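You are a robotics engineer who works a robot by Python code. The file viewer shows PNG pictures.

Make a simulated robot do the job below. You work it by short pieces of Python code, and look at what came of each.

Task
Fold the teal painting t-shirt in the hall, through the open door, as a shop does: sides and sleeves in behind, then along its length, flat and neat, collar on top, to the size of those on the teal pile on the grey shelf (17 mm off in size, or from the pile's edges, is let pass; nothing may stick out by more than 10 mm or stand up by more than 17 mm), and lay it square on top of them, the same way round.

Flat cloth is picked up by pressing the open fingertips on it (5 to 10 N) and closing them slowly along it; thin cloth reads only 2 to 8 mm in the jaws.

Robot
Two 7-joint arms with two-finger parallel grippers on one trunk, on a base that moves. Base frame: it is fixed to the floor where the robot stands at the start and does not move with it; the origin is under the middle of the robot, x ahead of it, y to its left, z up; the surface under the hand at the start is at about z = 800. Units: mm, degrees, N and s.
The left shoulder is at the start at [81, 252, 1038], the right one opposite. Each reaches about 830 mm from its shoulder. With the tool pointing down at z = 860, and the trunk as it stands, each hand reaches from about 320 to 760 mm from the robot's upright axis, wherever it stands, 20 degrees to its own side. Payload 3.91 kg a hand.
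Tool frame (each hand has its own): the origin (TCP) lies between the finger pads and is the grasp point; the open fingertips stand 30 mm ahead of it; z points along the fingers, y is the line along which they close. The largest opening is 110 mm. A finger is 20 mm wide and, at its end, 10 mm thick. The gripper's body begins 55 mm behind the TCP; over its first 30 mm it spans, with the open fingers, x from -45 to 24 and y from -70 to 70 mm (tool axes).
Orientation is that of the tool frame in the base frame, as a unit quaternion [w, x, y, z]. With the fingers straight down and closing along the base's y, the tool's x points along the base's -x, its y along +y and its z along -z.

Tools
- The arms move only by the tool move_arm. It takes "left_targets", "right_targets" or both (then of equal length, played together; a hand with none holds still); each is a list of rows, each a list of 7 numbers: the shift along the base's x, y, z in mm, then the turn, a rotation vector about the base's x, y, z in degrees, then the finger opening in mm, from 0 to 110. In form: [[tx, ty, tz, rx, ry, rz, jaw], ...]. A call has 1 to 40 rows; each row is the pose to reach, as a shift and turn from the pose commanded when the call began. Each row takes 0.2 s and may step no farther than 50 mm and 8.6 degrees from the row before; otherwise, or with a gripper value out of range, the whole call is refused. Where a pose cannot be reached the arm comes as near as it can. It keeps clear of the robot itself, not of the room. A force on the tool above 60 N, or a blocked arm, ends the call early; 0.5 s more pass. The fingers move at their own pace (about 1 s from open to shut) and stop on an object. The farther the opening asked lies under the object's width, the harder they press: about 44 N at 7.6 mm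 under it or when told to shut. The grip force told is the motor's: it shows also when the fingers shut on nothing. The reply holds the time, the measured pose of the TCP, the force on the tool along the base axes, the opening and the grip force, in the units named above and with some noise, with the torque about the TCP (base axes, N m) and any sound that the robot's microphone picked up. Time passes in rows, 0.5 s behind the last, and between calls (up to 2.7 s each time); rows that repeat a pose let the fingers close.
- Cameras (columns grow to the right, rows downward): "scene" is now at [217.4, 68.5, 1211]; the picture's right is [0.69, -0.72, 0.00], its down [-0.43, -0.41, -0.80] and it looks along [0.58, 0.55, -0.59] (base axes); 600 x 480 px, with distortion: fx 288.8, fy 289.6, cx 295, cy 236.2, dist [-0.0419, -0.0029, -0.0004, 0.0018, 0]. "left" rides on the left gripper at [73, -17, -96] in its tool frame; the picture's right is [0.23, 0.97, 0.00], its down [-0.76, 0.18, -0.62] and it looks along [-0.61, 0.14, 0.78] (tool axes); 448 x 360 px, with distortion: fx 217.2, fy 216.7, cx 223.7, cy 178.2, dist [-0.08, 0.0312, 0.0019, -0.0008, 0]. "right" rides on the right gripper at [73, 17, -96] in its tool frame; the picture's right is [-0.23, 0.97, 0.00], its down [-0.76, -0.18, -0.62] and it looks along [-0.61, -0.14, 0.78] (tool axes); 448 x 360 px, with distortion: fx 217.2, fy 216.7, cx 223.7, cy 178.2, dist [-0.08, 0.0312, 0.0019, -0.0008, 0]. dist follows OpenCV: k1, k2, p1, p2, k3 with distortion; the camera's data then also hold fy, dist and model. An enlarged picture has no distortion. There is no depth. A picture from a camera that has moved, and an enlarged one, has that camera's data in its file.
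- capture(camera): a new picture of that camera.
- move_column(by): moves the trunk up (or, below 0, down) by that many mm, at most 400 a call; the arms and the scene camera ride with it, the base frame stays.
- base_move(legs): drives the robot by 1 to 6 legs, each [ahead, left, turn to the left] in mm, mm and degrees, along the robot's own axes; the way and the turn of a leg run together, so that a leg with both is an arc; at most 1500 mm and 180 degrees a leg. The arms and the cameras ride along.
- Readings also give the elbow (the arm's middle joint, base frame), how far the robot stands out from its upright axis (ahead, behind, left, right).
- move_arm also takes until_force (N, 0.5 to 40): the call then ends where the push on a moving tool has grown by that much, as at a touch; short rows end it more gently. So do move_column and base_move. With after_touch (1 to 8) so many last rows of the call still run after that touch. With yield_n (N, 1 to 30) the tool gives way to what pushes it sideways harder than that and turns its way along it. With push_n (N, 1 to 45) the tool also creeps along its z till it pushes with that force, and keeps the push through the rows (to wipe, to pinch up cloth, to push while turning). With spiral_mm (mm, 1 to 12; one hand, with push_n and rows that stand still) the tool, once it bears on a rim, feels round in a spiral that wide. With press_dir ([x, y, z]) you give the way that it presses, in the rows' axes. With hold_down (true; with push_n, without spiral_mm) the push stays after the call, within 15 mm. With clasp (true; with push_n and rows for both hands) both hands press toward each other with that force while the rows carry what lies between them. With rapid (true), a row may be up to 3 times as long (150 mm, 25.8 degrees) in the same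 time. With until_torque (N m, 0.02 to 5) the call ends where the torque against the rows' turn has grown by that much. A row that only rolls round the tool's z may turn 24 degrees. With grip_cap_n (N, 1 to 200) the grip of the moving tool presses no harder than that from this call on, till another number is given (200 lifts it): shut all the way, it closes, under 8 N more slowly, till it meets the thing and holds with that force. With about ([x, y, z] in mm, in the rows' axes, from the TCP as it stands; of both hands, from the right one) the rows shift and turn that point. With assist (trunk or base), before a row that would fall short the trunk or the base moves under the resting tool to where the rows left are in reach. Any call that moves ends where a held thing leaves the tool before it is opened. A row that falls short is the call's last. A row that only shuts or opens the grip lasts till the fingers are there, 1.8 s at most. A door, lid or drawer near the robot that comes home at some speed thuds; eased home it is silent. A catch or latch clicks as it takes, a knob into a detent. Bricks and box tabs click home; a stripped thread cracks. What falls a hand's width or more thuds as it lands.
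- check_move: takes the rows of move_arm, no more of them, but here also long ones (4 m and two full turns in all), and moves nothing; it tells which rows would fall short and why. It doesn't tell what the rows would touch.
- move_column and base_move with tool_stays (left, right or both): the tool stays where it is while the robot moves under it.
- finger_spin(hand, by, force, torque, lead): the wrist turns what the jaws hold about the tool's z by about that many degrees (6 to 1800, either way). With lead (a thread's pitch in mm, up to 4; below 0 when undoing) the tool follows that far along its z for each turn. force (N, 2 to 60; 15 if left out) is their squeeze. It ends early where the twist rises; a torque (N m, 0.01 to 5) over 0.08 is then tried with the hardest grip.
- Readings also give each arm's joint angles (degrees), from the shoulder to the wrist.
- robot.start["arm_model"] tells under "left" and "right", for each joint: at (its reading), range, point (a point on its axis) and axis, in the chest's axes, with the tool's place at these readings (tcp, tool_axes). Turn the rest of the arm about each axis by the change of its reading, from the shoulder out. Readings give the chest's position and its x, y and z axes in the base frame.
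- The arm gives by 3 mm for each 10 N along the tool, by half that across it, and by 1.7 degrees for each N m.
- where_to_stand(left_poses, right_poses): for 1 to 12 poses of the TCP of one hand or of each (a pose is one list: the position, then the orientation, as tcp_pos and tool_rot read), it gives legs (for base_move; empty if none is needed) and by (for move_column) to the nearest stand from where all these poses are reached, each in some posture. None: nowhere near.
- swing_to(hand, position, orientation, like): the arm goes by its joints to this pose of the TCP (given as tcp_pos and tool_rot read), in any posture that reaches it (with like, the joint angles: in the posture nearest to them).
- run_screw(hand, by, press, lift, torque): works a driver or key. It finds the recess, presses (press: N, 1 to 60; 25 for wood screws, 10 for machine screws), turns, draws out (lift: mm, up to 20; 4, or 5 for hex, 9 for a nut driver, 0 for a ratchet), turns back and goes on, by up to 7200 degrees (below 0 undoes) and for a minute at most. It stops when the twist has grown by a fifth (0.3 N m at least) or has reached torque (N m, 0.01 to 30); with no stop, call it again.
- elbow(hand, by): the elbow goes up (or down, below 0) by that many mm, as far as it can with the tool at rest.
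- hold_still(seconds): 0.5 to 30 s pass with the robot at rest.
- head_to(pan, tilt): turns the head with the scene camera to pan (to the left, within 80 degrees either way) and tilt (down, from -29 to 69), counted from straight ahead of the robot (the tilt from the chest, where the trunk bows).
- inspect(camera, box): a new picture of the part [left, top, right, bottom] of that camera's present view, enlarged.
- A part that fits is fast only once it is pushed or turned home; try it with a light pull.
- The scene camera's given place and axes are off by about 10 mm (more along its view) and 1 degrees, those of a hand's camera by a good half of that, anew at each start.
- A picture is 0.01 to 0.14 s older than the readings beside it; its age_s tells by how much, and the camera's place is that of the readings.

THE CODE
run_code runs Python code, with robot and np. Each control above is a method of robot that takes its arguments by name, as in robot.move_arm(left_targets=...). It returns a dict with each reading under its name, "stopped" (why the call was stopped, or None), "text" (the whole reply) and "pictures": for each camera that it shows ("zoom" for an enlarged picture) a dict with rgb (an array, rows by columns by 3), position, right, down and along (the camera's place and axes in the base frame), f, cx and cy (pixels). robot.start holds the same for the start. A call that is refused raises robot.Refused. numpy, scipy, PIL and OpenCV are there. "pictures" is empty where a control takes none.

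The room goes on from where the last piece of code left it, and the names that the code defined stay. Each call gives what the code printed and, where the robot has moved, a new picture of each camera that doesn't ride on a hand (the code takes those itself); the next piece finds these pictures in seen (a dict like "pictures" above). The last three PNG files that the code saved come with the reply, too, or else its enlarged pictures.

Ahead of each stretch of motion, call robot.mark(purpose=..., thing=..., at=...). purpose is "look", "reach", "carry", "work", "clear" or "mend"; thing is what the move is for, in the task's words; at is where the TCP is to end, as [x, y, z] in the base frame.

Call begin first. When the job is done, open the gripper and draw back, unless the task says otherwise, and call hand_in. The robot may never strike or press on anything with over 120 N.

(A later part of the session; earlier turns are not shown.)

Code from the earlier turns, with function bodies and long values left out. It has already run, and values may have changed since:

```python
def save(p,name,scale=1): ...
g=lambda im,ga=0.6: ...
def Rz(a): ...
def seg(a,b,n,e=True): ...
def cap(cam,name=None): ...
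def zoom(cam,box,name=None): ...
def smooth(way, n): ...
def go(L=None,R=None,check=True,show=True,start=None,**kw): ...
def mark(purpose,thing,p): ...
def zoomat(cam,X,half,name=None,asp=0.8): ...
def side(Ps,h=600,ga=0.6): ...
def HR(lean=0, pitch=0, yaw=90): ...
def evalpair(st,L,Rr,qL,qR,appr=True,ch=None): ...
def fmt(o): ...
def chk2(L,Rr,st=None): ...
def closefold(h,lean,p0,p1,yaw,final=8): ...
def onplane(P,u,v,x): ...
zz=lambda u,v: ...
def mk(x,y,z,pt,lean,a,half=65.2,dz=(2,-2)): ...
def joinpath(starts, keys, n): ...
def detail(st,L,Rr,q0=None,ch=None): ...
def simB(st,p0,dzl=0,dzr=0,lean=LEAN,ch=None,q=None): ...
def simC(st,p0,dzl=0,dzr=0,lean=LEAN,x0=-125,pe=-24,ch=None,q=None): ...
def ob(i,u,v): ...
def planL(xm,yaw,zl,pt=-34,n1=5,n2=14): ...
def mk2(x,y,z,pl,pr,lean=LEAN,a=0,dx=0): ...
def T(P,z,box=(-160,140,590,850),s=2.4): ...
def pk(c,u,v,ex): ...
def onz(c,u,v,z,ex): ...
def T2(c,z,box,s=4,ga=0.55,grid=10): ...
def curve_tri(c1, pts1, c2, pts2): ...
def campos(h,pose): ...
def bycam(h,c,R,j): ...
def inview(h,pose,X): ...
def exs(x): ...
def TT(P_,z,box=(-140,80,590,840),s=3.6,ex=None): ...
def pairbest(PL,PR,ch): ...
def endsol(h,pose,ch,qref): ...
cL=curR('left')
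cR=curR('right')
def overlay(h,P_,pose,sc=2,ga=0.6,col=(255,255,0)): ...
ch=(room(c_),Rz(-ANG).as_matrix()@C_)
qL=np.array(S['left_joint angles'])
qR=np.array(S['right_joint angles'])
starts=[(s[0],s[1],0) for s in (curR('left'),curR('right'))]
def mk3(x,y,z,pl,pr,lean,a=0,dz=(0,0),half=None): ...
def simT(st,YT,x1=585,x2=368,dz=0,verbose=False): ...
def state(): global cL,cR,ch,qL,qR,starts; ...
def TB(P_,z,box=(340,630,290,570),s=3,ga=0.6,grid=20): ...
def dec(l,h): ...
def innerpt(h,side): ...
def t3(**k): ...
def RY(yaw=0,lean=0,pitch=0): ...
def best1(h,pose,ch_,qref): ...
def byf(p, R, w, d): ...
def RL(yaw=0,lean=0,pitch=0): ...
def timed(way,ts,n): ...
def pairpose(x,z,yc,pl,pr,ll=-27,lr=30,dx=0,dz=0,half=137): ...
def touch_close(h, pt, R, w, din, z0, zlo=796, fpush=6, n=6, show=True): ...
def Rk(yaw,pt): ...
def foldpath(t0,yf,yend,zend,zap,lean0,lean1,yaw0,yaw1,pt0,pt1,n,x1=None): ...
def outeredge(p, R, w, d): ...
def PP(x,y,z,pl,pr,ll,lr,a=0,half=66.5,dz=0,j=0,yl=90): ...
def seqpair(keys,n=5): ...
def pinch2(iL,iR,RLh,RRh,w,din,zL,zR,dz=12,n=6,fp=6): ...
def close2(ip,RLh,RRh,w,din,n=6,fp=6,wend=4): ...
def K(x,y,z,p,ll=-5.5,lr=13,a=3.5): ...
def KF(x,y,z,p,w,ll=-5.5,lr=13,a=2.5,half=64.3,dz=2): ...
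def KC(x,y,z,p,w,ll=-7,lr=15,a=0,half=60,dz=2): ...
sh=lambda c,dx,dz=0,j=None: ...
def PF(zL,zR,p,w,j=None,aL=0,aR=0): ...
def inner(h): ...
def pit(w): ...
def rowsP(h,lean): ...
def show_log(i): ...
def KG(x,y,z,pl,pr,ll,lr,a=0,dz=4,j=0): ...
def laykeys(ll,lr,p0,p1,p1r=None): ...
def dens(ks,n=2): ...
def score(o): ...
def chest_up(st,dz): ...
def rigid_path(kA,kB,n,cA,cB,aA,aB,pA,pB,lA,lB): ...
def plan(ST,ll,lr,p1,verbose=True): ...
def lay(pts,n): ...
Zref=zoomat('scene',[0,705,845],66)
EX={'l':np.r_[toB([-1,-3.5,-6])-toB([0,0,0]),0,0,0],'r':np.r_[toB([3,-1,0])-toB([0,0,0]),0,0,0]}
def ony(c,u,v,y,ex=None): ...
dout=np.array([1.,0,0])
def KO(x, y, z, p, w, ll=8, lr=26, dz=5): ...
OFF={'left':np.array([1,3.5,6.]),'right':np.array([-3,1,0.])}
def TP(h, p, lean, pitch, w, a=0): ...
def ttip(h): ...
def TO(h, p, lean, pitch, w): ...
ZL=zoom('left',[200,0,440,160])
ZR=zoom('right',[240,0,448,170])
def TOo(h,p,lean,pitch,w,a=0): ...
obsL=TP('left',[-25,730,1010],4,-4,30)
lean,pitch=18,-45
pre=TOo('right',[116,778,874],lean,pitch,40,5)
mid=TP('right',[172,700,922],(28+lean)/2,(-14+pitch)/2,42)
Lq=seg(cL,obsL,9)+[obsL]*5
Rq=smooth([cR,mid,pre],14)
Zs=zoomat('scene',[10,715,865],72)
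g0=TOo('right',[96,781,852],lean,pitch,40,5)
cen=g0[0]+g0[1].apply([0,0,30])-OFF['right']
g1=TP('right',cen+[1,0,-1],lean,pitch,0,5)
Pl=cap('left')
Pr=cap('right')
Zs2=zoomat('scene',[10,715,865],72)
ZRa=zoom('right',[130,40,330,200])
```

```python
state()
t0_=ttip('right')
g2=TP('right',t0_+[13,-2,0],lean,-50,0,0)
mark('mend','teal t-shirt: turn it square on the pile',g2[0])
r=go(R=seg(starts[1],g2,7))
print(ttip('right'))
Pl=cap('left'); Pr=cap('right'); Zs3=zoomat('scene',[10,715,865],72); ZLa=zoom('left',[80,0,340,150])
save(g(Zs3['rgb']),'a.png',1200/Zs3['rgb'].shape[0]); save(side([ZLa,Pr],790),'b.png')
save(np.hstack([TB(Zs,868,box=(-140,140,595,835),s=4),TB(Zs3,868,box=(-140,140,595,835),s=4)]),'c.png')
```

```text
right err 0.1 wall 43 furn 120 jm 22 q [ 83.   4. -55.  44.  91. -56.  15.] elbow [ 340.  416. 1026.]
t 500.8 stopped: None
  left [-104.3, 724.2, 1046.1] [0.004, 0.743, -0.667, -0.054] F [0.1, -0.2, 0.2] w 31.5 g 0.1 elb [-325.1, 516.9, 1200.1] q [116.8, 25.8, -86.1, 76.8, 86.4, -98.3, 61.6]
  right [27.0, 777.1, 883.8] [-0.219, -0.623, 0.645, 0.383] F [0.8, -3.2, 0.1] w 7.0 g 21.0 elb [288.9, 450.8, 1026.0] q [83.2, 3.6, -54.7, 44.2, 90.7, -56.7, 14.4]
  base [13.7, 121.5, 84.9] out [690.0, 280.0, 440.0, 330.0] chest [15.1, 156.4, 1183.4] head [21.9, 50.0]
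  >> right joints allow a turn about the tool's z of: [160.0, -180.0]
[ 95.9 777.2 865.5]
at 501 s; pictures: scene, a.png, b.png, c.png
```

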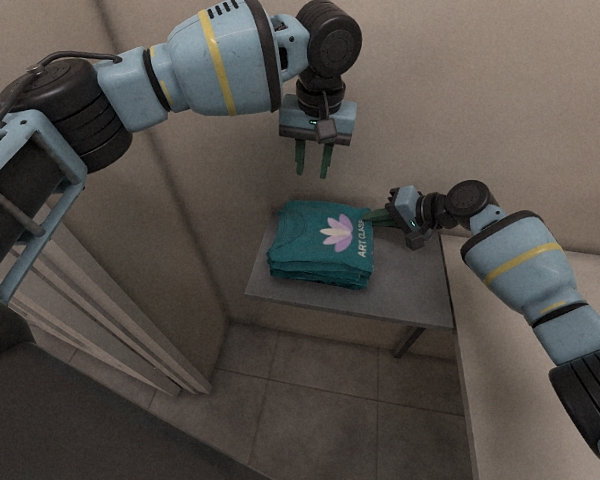

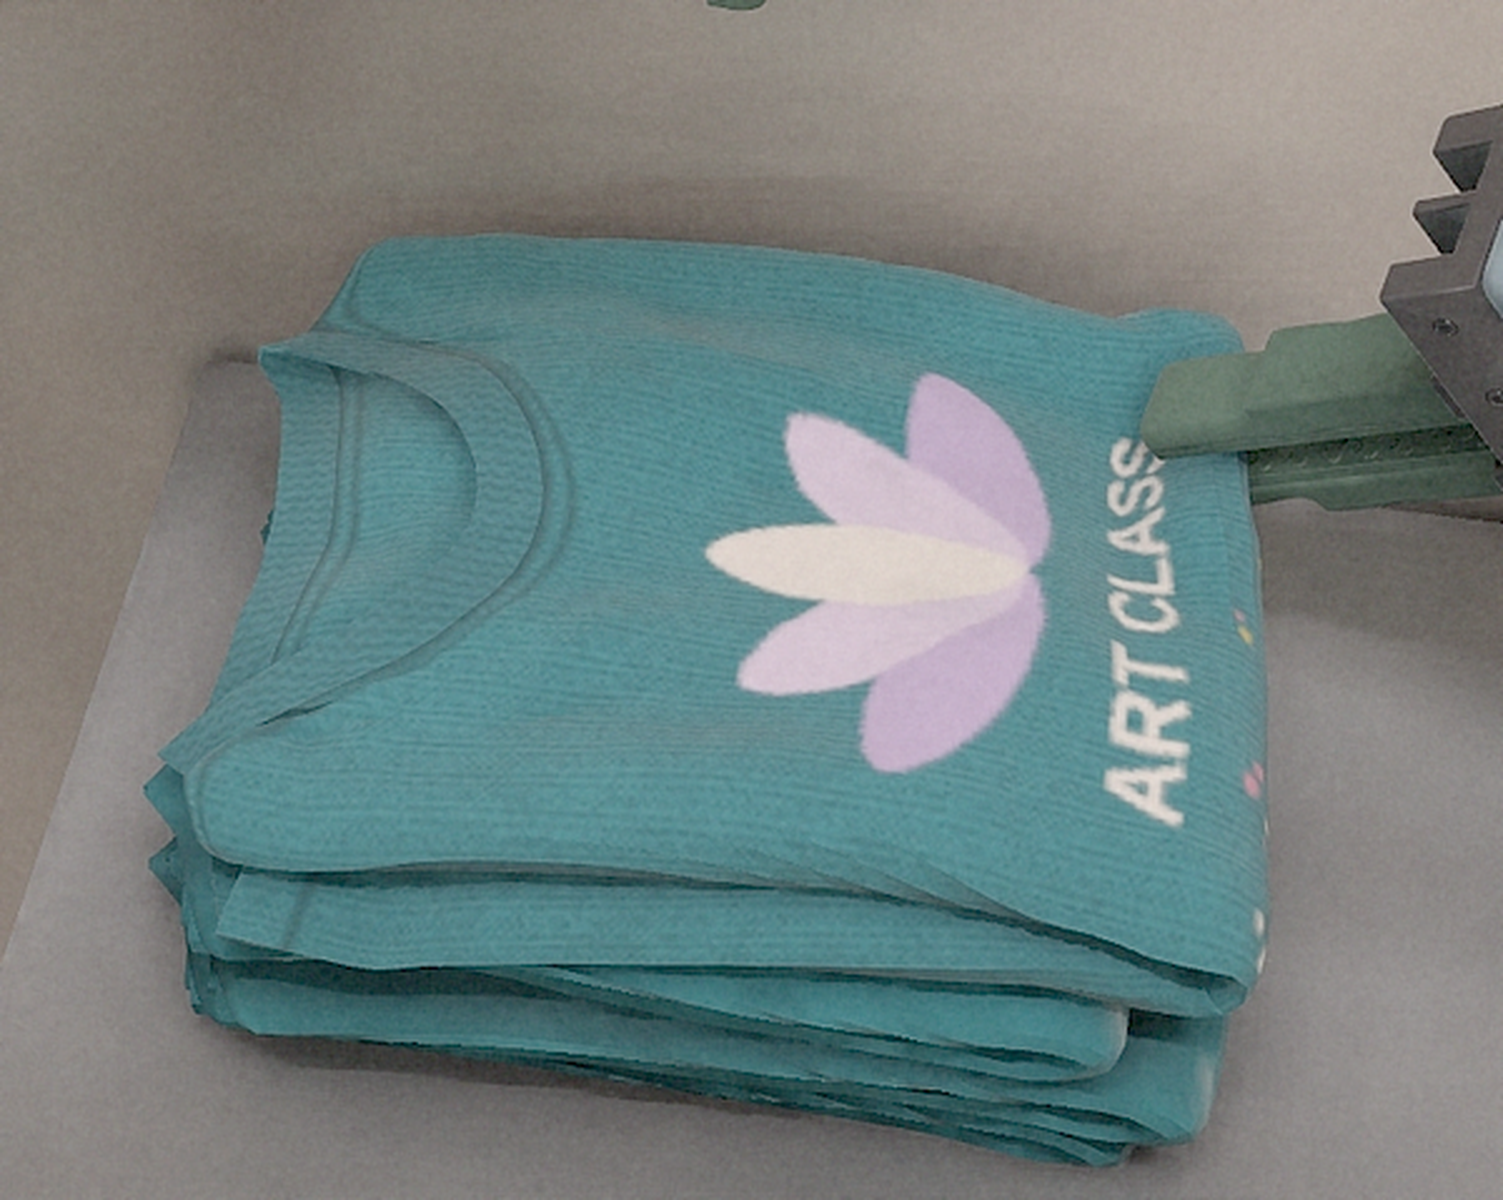

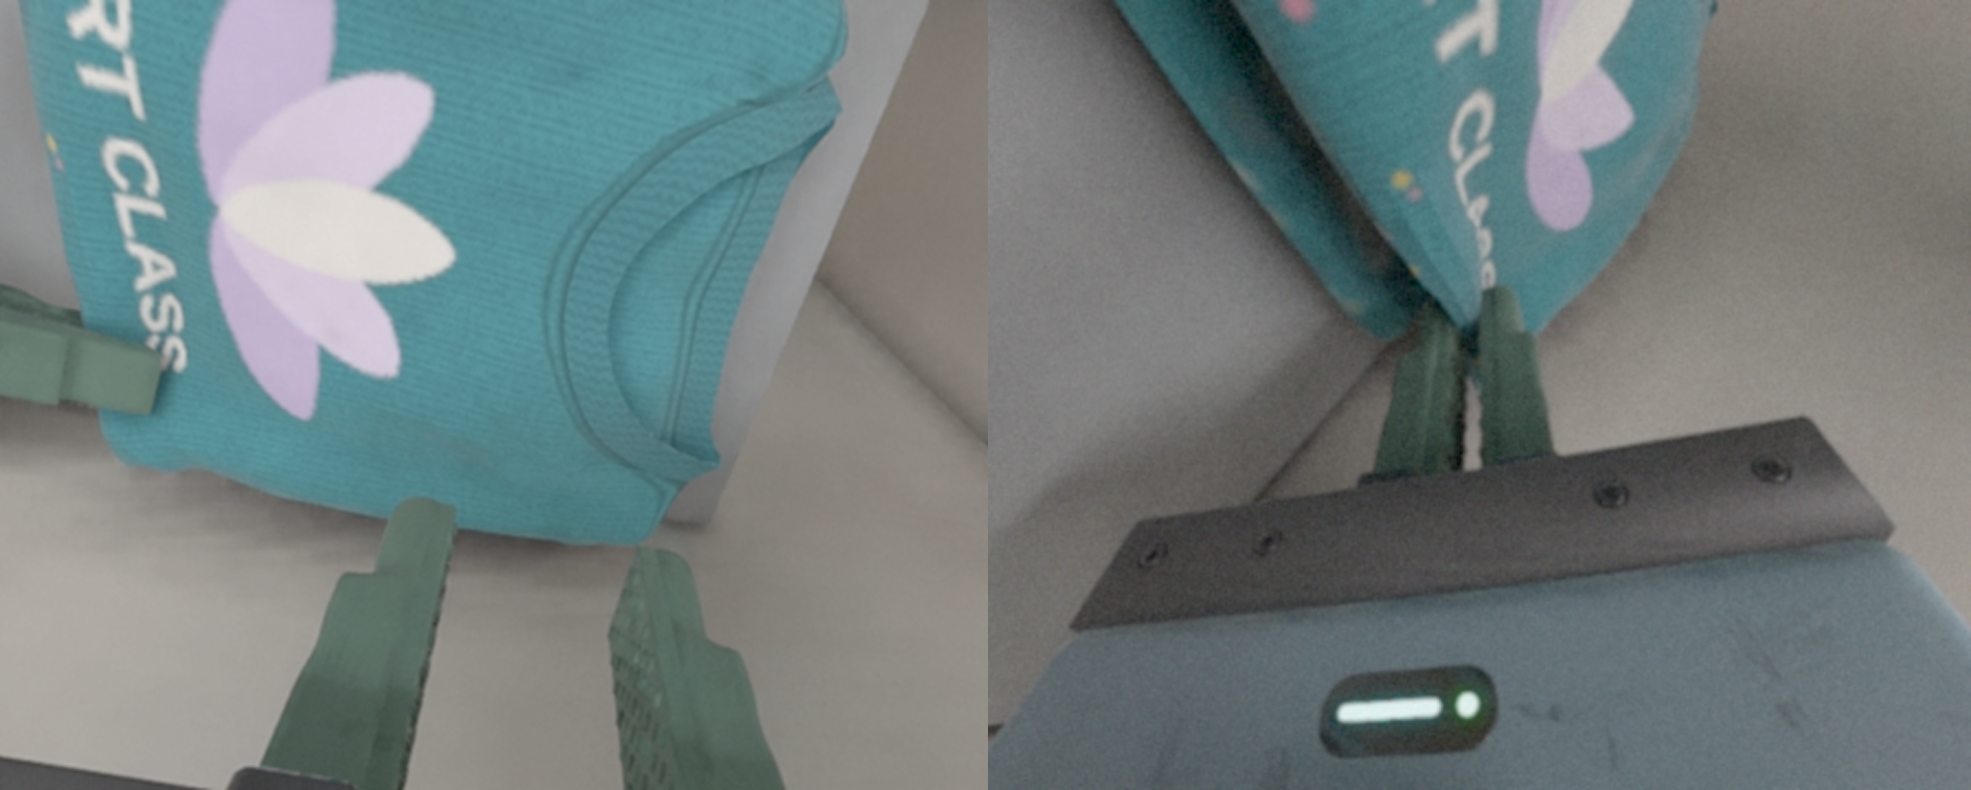

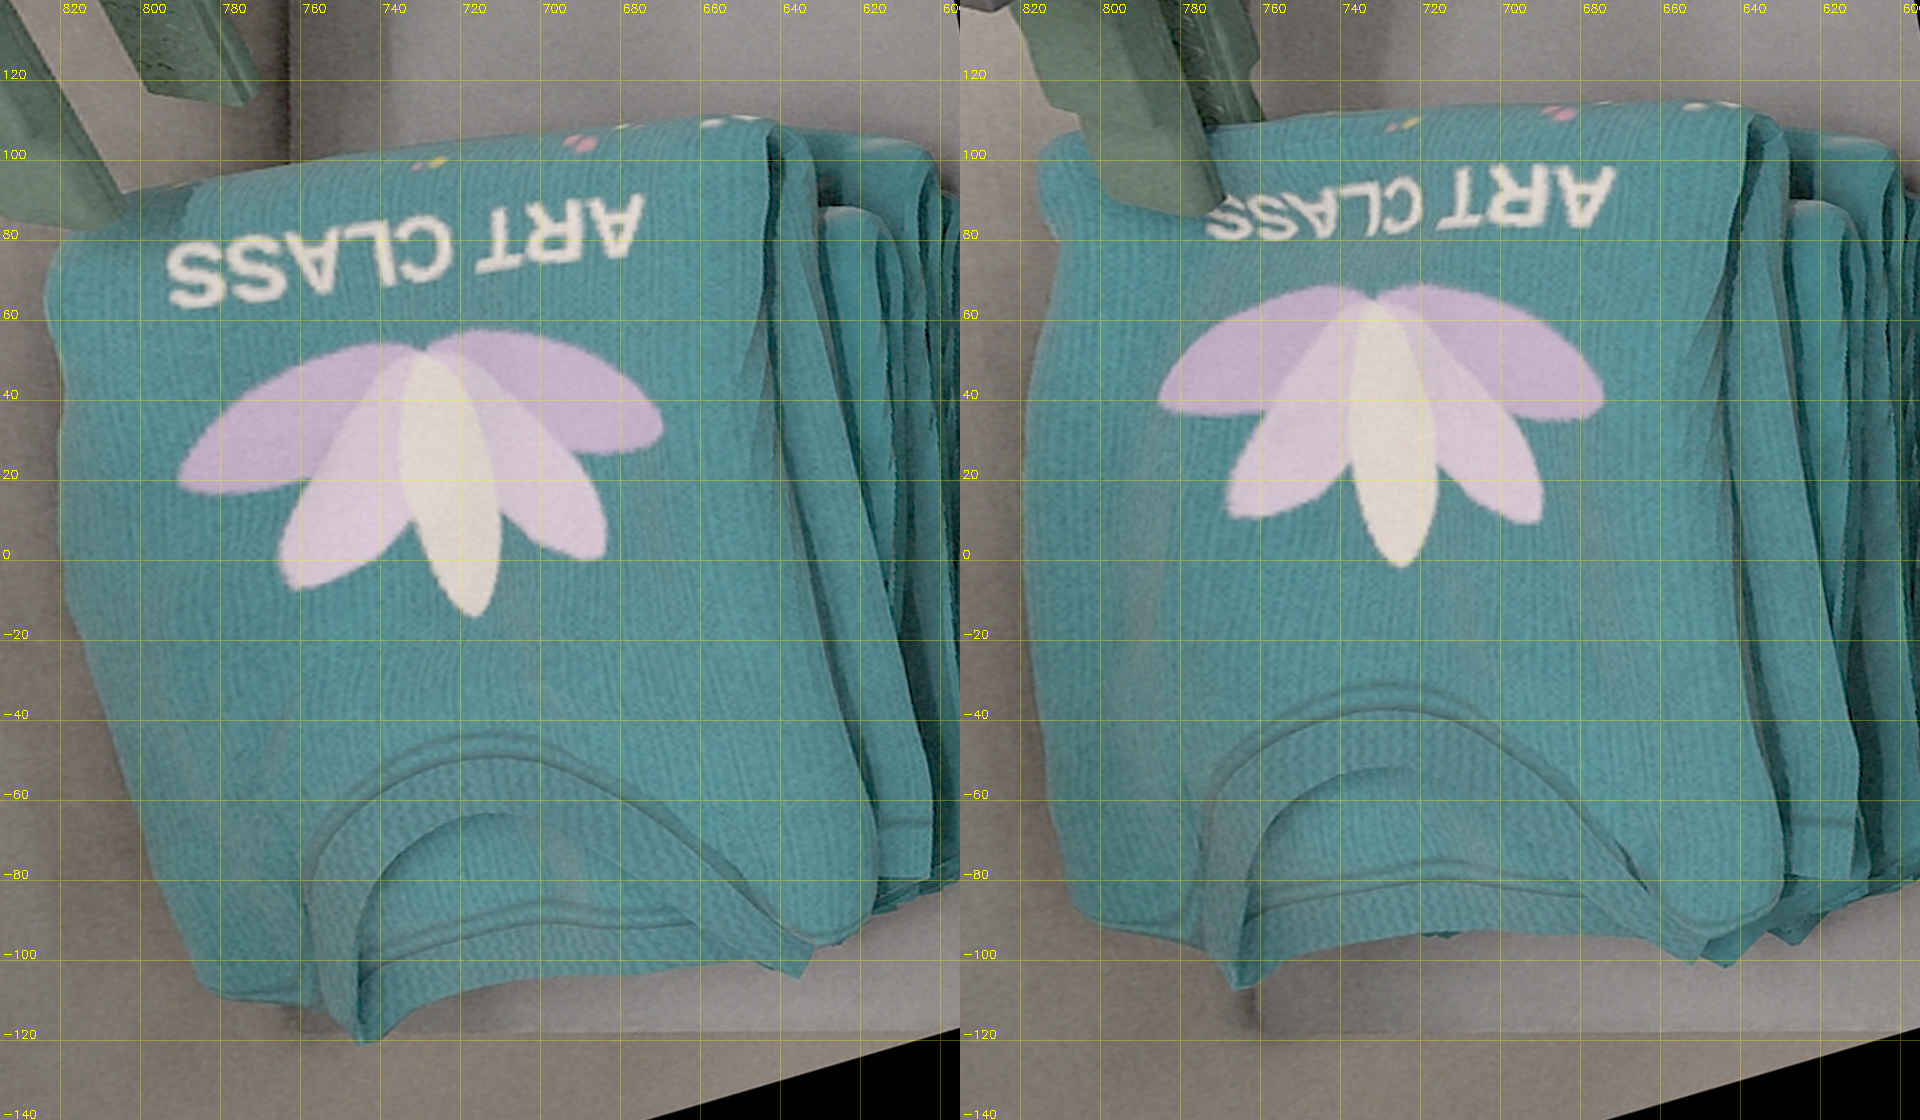

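```python
PZ={'s':(Zs3,1200),'l':(ZLa,790)}
F={'white tip':dict(s=(705,552),l=(456,257)),'base':dict(s=(1028,570),l=(220,207)),'far tip':dict(s=(259,352),l=(719,464)),'near tip':dict(s=(159,757),l=(842,113)),
'near neck seam':dict(s=(190,778),l=(828,75)),'far neck seam':dict(s=(312,330),l=(682,484)),'far sh':dict(s=(372,243),l=(648,540)),'far purple':dict(s=(922,373),l=(308,419)),'yellow':dict(s=(1245,633),l=(52,143))}
for k_,v in F.items(): print(k_,*t3(**v))
print('hem corner',onz('s',218,936,851,EX),'hem edge',[np.round(onz('s',u,v,z,EX)).tolist() for u,v,z in((370,968,850),(700,968,853),(1000,985,856),(1220,1017,862))])
print('top edge',[np.round(onz('s',u,v,z,EX)).tolist() for u,v,z in((215,858,856),(330,872,860),(600,874,866),(900,895,870),(1100,948,873),(1240,980,871))])
print('pile top edge',[np.round(onz('s',u,v,z,EX)).tolist() for u,v,z in((200,952,837),(800,1028,846),(1080,1055,846))],'2nd',[np.round(onz('s',u,v,z,EX)).tolist() for u,v,z in((260,1032,817),(700,1062,824),(1170,1135,825))])
for z in(868,876): print('far edge',z,'s',[np.round(onz('s',u,v,z,EX)).tolist() for u,v in((480,234),(800,251),(1100,317),(1200,312))],'l',[np.round(onz('l',u,v,z,EX)).tolist() for u,v in((600,543),(470,528),(300,500),(140,467))])
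```

```text
white tip [ -2.1 718.  875.3] [0.9 0.9]
base [ 62.3 718.2 882.3] [1.5 1.5]
far tip [-107.9  768.2  864.9] [0. 0.]
near tip [-105.4  662.2  853.7] [0.9 0.9]
near neck seam [-96.5 655.1 857.6] [0.5 0.5]
far neck seam [-98.5 780.3 861.6] [0.2 0.2]
far sh [-89.1 800.  872.3] [0.5 0.5]
far purple [ 37.6 775.5 877.4] [0.3 0.3]
yellow [106.3 714.6 875.7] [2. 2.]
hem corner [-82.9 623.2 851. ] hem edge [[-52.0, 622.0, 850.0], [11.0, 632.0, 853.0], [68.0, 636.0, 856.0], [108.0, 633.0, 862.0]]
top edge [[-87.0, 638.0, 856.0], [-63.0, 636.0, 860.0], [-11.0, 641.0, 866.0], [46.0, 644.0, 870.0], [84.0, 636.0, 873.0], [110.0, 635.0, 871.0]]
pile top edge [[-89.0, 628.0, 837.0], [31.0, 626.0, 846.0], [85.0, 630.0, 846.0]] 2nd [[-77.0, 624.0, 817.0], [13.0, 629.0, 824.0], [105.0, 629.0, 825.0]]
far edge 868 s [[-66.0, 812.0, 868.0], [7.0, 819.0, 868.0], [76.0, 810.0, 868.0], [98.0, 816.0, 868.0]] l [[-73.0, 808.0, 868.0], [-22.0, 811.0, 868.0], [41.0, 812.0, 868.0], [96.0, 810.0, 868.0]]
far edge 876 s [[-64.0, 803.0, 876.0], [8.0, 811.0, 876.0], [75.0, 801.0, 876.0], [96.0, 807.0, 876.0]] l [[-71.0, 803.0, 876.0], [-22.0, 806.0, 876.0], [40.0, 807.0, 876.0], [93.0, 805.0, 876.0]]
at 501 s; pictures: none, as the robot has not moved
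```

```python
state()
t0_=ttip('right')
g3=TP('right',t0_+[7,-3,-1],lean,-56,0,-3)
g4=TP('right',t0_+[5,-3,0],lean,-58,30,-3)
g5=TP('right',t0_+[38,-6,16],lean,-52,34,-3)
Rq=seg(starts[1],g3,5)+seg(g3,g4,3,False)+seg(g4,g5,4)
print(fmt(evalpair(None,[cL]*len(Rq),Rq,qL,qR,False,ch)))
mark('mend','teal t-shirt: turn it square on the pile',g3[0])
r=go(R=Rq[:5],show=False)
mark('clear','teal t-shirt: its fold',g5[0])
r=go(R=Rq[5:])
print(ttip('right'))
Pl=cap('left'); Pr=cap('right'); Zs4=zoomat('scene',[10,715,865],72); ZLa=zoom('left',[80,0,340,150])
save(g(Zs4['rgb']),'a.png',1200/Zs4['rgb'].shape[0]); save(side([ZLa,Pr],790),'b.png')
save(np.hstack([TB(Zref,848,box=(-140,140,595,835),s=4),TB(Zs4,868,box=(-140,140,595,835),s=4)]),'c.png')
```

```text
l err 0 jm 17 wall 50 furn 280 body 214 | r err 0 jm 27 wall 41 furn 96 body 188 | pair 140
  right err 0.1 wall 58 furn 101 jm 27 q [ 79.   6. -52.  48.  93. -54.  15.] elbow [ 352.  402. 1007.]
  right err 0.2 wall 69 furn 97 jm 29 q [ 82.  11. -55.  54.  93. -55.  20.] elbow [ 382.  401. 1020.]
t 503.9 stopped: None
  left [-104.3, 724.2, 1046.2] [0.004, 0.743, -0.667, -0.054] F [0.2, -0.4, 0.0] w 31.5 g 0.0 elb [-325.1, 516.9, 1200.1] q [116.8, 25.8, -86.1, 76.8, 86.4, -98.3, 61.6]
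  right [65.3, 773.9, 899.6] [-0.219, -0.596, 0.66, 0.402] F [1.3, -3.4, -0.4] w 32.9 g 0.0 elb [333.9, 439.8, 1017.9] q [81.3, 11.4, -54.9, 54.7, 91.8, -55.0, 20.4]
  base [13.7, 121.5, 84.9] out [690.0, 280.0, 440.0, 380.0] chest [15.1, 156.3, 1183.5] head [21.9, 50.0]
  >> right joints allow a turn about the tool's z of: [150.0, -190.0]
[133.5 771.2 882.2]
at 504 s; pictures: scene, a.png, b.png, c.png
```

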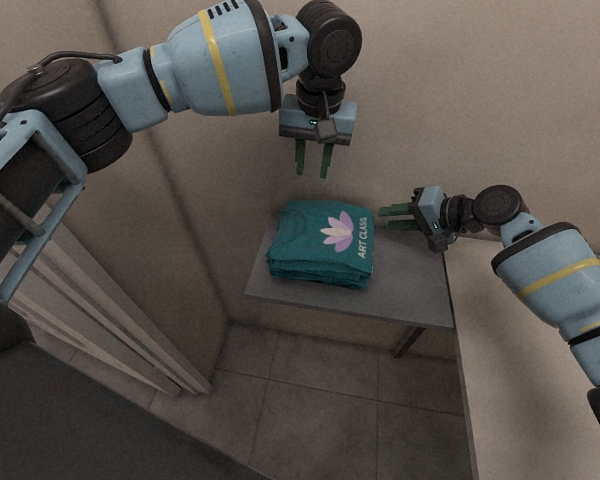

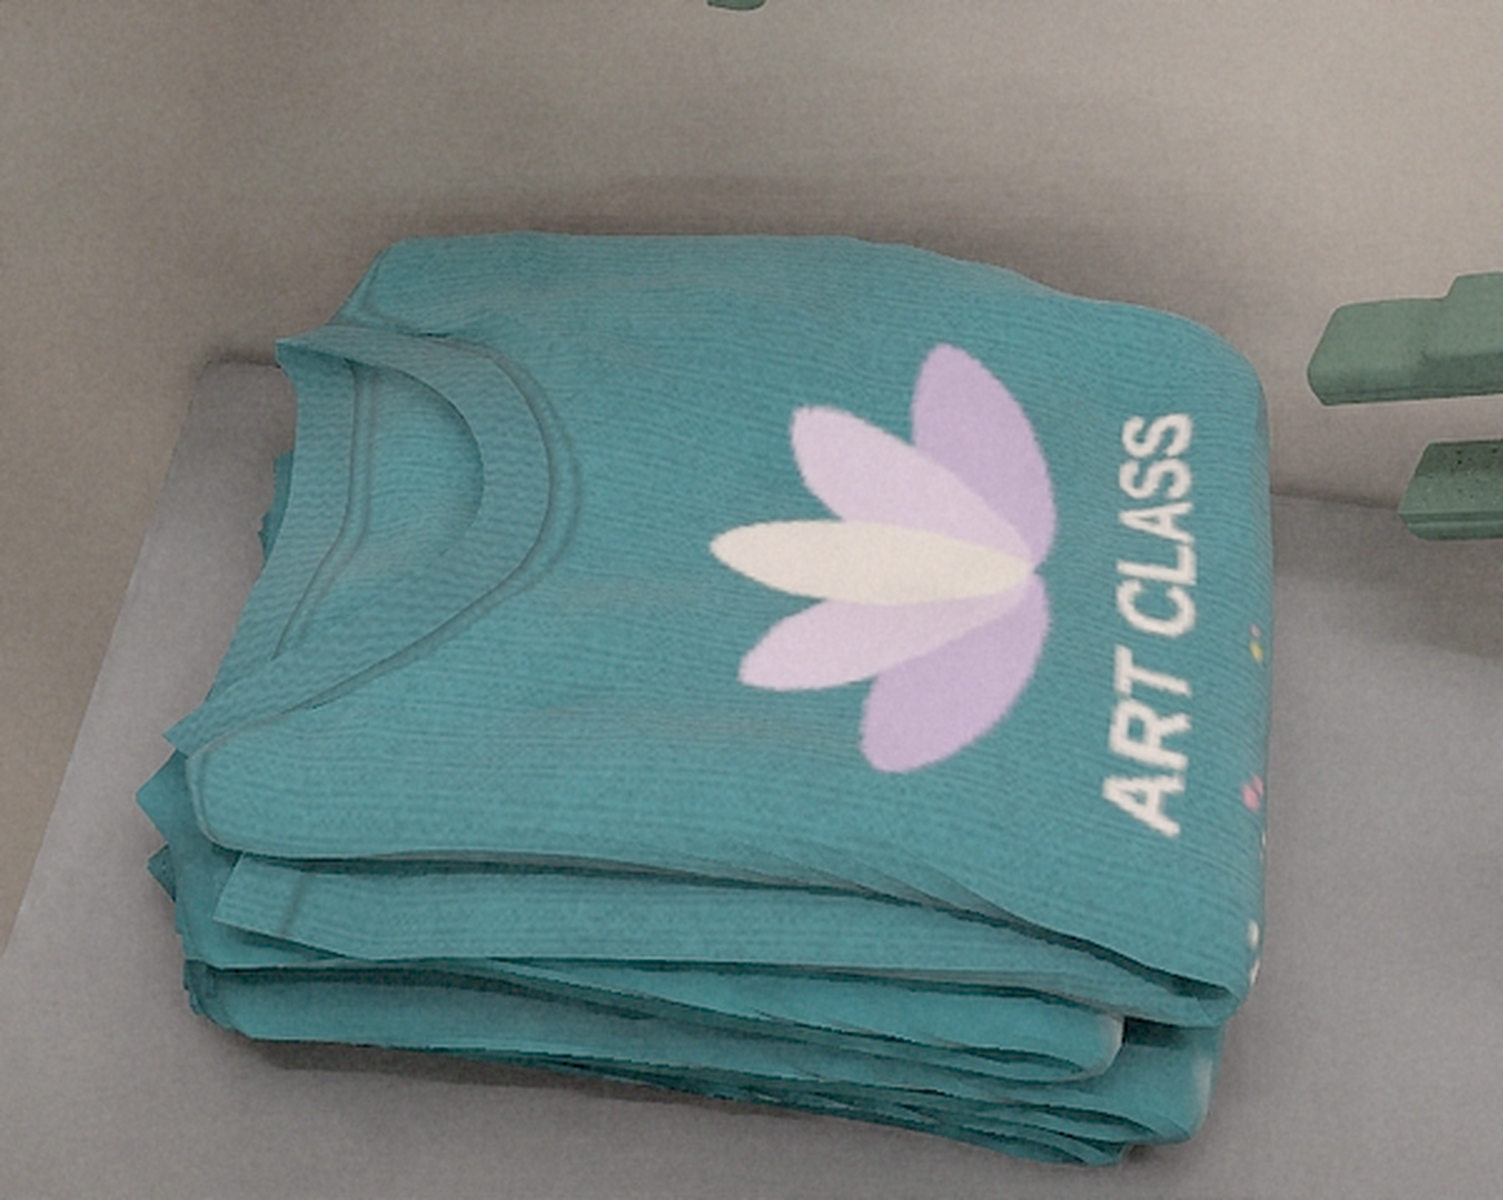

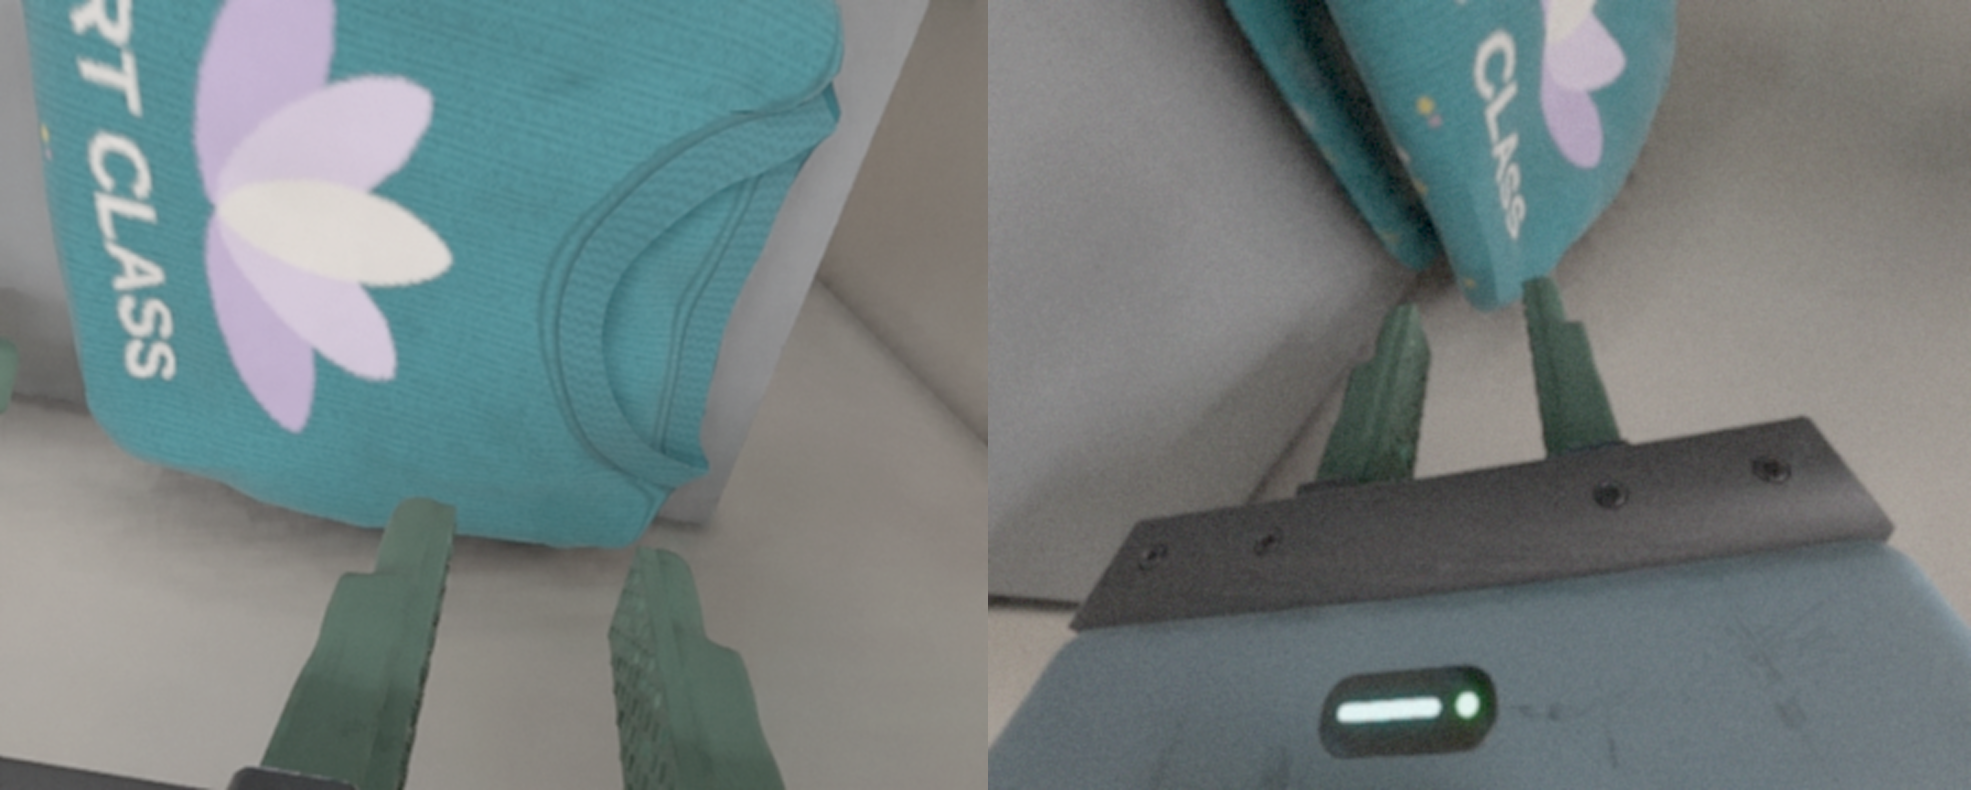

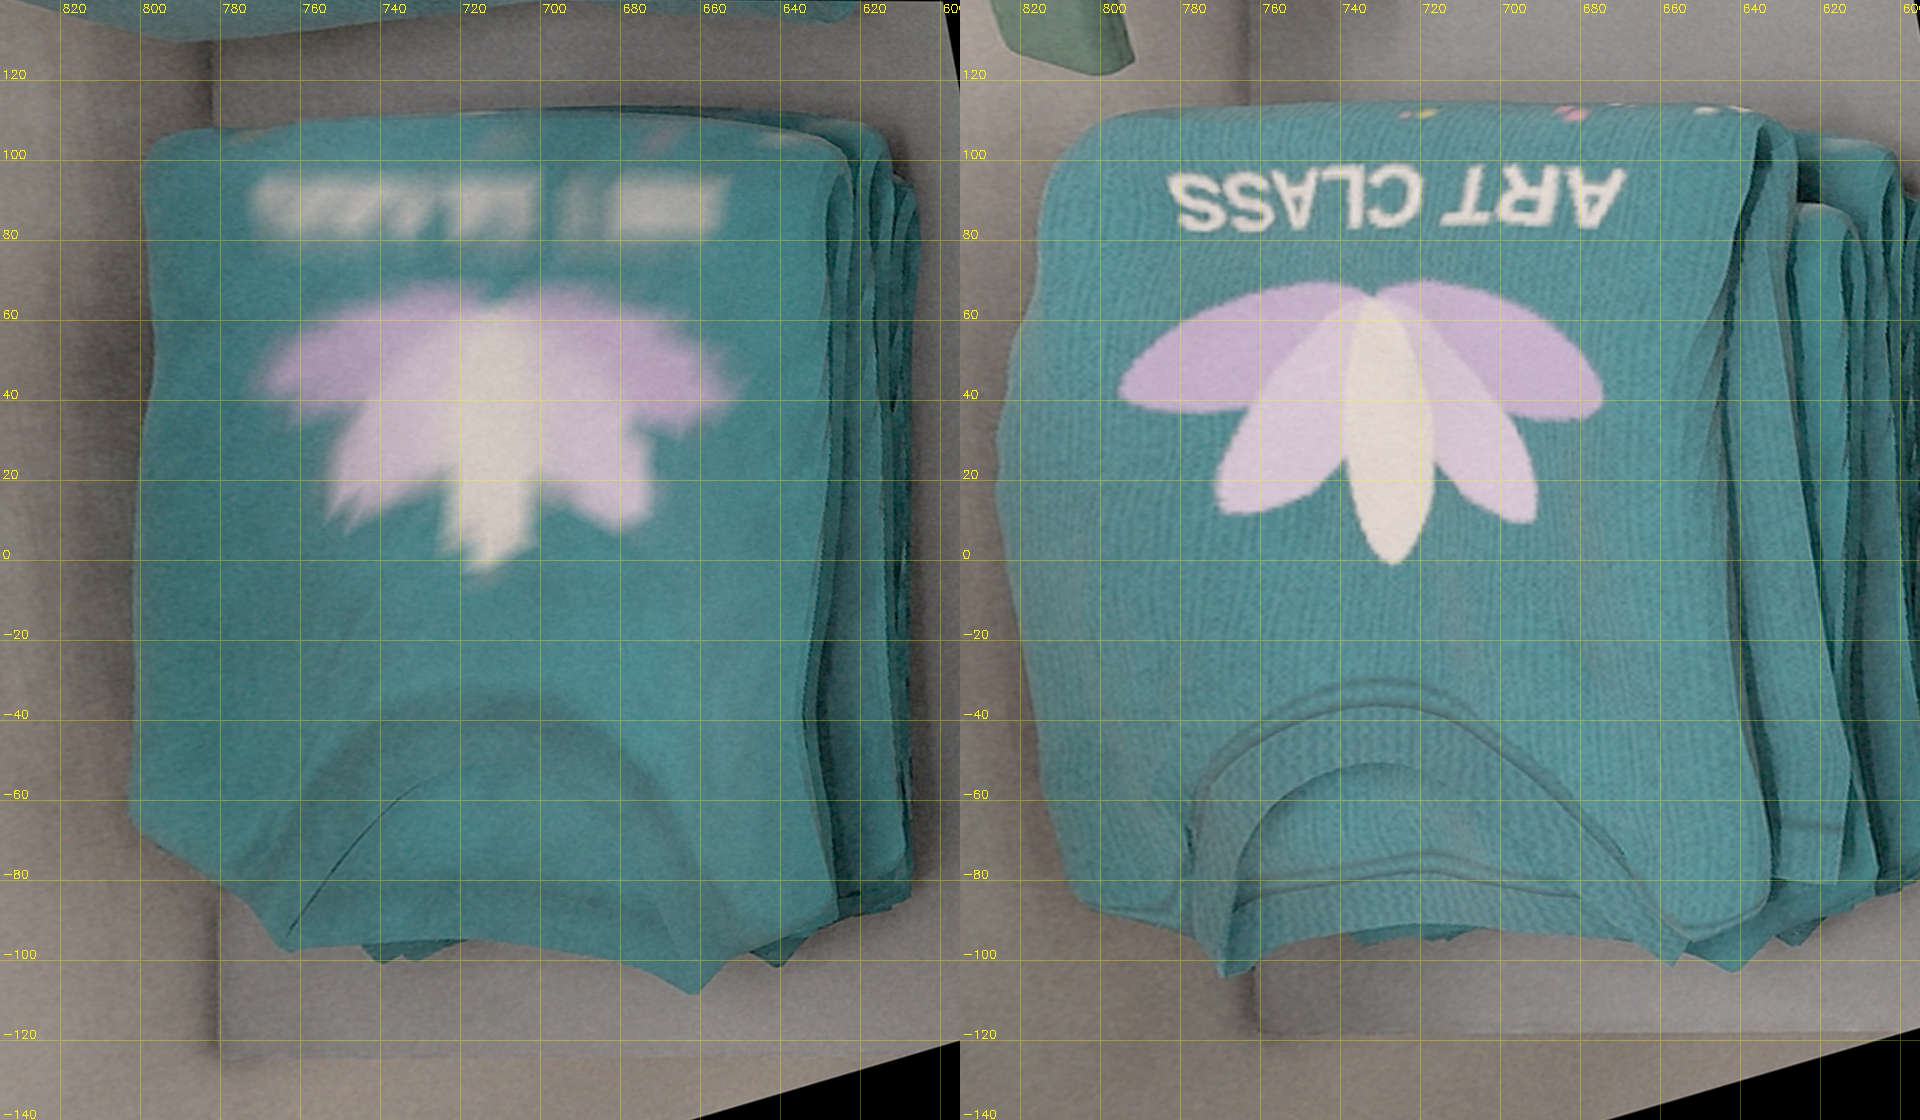

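```python
state()
PZ={'s':(Zs4,1200),'l':(ZLa,790)}
F={'white tip':dict(s=(709,546),l=(452,261)),'base':dict(s=(1033,568),l=(217,207)),'far tip':dict(s=(276,343),l=(709,468)),'near tip':dict(s=(162,736),l=(838,122)),
'near neck seam':dict(s=(186,757),l=(826,84)),'far neck seam':dict(s=(328,322),l=(671,487)),'far sh':dict(s=(392,243),l=(635,542)),'far purple':dict(s=(936,343),l=(299,432))}
for k_,v in F.items(): print(k_,*t3(**v))
print('hem corner',onz('s',214,919,851,EX),'hem edge',[np.round(onz('s',u,v,z,EX)).tolist() for u,v,z in((370,958,850),(700,960,853),(1000,982,856),(1220,1025,862))])
print('top edge',[np.round(onz('s',u,v,z,EX)).tolist() for u,v,z in((215,843,856),(330,857,860),(600,862,866),(900,893,870),(1100,948,873),(1240,990,871))])
dN=np.array([0,-1.,0])
def TN(h,p,lean,pitch,w,yaw): return byf(np.array(p,float)+OFF[h],HR(lean,pitch,yaw),w,dN)
for h in('right','left'):
  for yaw in(0,180):
    for lean,pitch in((45,-10),(45,-25),(35,0),(35,-20)):
        g0=TN(h,[-35,634,855],lean,pitch,30,yaw); pre=TN(h,[-35,615,885],lean,pitch,30,yaw)
        if h=='right':
            mid=TP(h,[110,660,935],25,-35,32); mid=(mid[0],HR(28,-35,(90+yaw)/2),32)
            Rq=smooth([cR,mid,pre],20)+[g0]; Lq=[cL]*len(Rq)
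        else:
            Lq=smooth([cL,pre],20)+[g0]; Rq=[cR]*len(Lq)
        o=evalpair(None,Lq,Rq,qL,qR,False,ch); print(h,yaw,lean,pitch,fmt(o),np.round(o[h]['q']))
```

```text
white tip [ -1.3 718.9 876.4] [0.6 0.6]
base [ 63.1 718.  883.3] [1.6 1.6]
far tip [-104.1  769.4  867.2] [0.2 0.2]
near tip [-104.4  664.2  858. ] [0.2 0.2]
near neck seam [-96.5 657.1 861.5] [0.6 0.6]
far neck seam [-94.6 781.6 863.4] [0.7 0.7]
far sh [-85.1 803.1 870.3] [0.4 0.4]
far purple [ 39.3 776.4 886. ] [0.6 0.6]
hem corner [-84.7 627.  851. ] hem edge [[-53.0, 624.0, 850.0], [10.0, 634.0, 853.0], [67.0, 637.0, 856.0], [108.0, 631.0, 862.0]]
top edge [[-88.0, 641.0, 856.0], [-64.0, 640.0, 860.0], [-11.0, 644.0, 866.0], [46.0, 644.0, 870.0], [84.0, 637.0, 873.0], [110.0, 633.0, 871.0]]
right 0 45 -10 l err 0 jm 17 wall 50 furn 280 body 214 | r err 0 jm 9 wall 56 furn 72 body 148 | pair 74 [ 70.  -6. -74.  90.   5. -82. 163.]
right 0 45 -25 l err 0 jm 17 wall 50 furn 280 body 214 | r err 0 jm 6 wall 56 furn 41 body 148 | pair 77 [ 63.  -1. -67.  95.   5. -71. 165.]
right 0 35 0 l err 0 jm 17 wall 50 furn 280 body 214 | r err 0 jm 12 wall 56 furn 114 body 157 | pair 51 [ 78. -11. -76.  80.  19. -89. 158.]
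right 0 35 -20 l err 0 jm 17 wall 50 furn 280 body 214 | r err 0 jm 9 wall 56 furn 74 body 161 | pair 63 [ 70.  -3. -69.  90.  20. -76. 161.]
right 180 45 -10 l err 0 jm 17 wall 50 furn 280 body 214 | r err 0 jm 18 wall 57 furn 125 body 156 | pair 64 [  95.   -5. -100.   90.   26.  -74.   10.]
right 180 45 -25 l err 0 jm 17 wall 50 furn 280 body 214 | r err 0 jm 26 wall 56 furn 125 body 165 | pair 81 [ 89.   3. -95.  95.  19. -64.  16.]
right 180 35 0 l err 0 jm 17 wall 50 furn 280 body 214 | r err 0 jm 12 wall 57 furn 125 body 157 | pair 42 [ 100.  -11. -100.   80.   43.  -77.   -2.]
right 180 35 -20 l err 0 jm 17 wall 50 furn 280 body 214 | r err 0 jm 24 wall 56 furn 125 body 173 | pair 61 [ 93.   1. -94.  90.  36. -64.   4.]
left 0 45 -10 l err 0 jm 17 wall 44 furn 149 body 144 | r err 0 jm 34 wall 48 furn 121 body 202 | pair 121 [ 115.   26. -121.  120.   36.  -89.   24.]
left 0 45 -25 l err 0 jm 14 wall 55 furn 139 body 146 | r err 0 jm 34 wall 48 furn 121 body 202 | pair 108 [ 116.   17. -124.  114.   44.  -97.   18.]
left 0 35 0 l err 0 jm 17 wall -4 furn 153 body 155 | r err 0 jm 34 wall 48 furn 121 body 202 | pair 133 [ 111.   36. -112.  120.   42.  -79.   18.]
left 0 35 -20 l err 0 jm 16 wall 54 furn 143 body 155 | r err 0 jm 34 wall 48 furn 121 body 202 | pair 112 [ 114.   22. -117.  112.   51.  -92.   12.]
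left 180 45 -10 l err 0 jm 1 wall -14 furn 130 body 149 | r err 0 jm 34 wall 48 furn 121 body 202 | pair 90 [  76.   32.  -79.  120.   13. -105.  171.]
left 180 45 -25 l err 15 jm 1 wall 9 furn 125 body 160 | r err 0 jm 34 wall 48 furn 121 body 202 | pair 73 [  87.   26.  -92.  113.   19. -113.  171.]
left 180 35 0 l err 0 jm 1 wall -27 furn 138 body 159 | r err 0 jm 34 wall 48 furn 121 body 202 | pair 100 [ 72.  36. -67. 120.  25. -98. 170.]
left 180 35 -20 l err 7 jm 1 wall 13 furn 129 body 168 | r err 0 jm 34 wall 48 furn 121 body 202 | pair 61 [  87.   27.  -85.  112.   30. -110.  171.]
at 504 s; pictures: none, as the robot has not moved
```

```python
state()
print(ttip('left'),ttip('right'),qL,qR)
Zs5=zoomat('scene',[10,715,865],72)
Pl5=cap('left'); Pr5=cap('right')
save(Zs5,'a.png',1.5 if Zs5['rgb'].shape[1]<1000 else 1); save(g(Pl5['rgb'],0.7),'b.png',3); save(g(Pr5['rgb'],0.7),'c.png',3)
print(Zs5['rgb'].shape)
print(OFF, EX)
```

```text
[ -25.   730.1 1010.4] [133.5 771.2 882.2] [116.8  25.8 -86.1  76.8  86.4 -98.3  61.6] [ 81.3  11.4 -54.9  54.7  91.8 -55.   20.4]
(479, 600, 3)
{'left': array([1. , 3.5, 6. ]), 'right': array([-3.,  1.,  0.])} {'l': array([-0.6, -3.6, -6. ,  0. ,  0. ,  0. ]), 'r': array([ 3.1, -0.7,  0. ,  0. ,  0. ,  0. ]), 'r0': array([ 3.1, -0.7,  0. ,  0. ,  0. ,  0. ]), 'l0': array([-0.6, -3.6, -6. ,  0. ,  0. ,  0. ])}
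at 504 s; pictures: a.png, b.png, c.png
```

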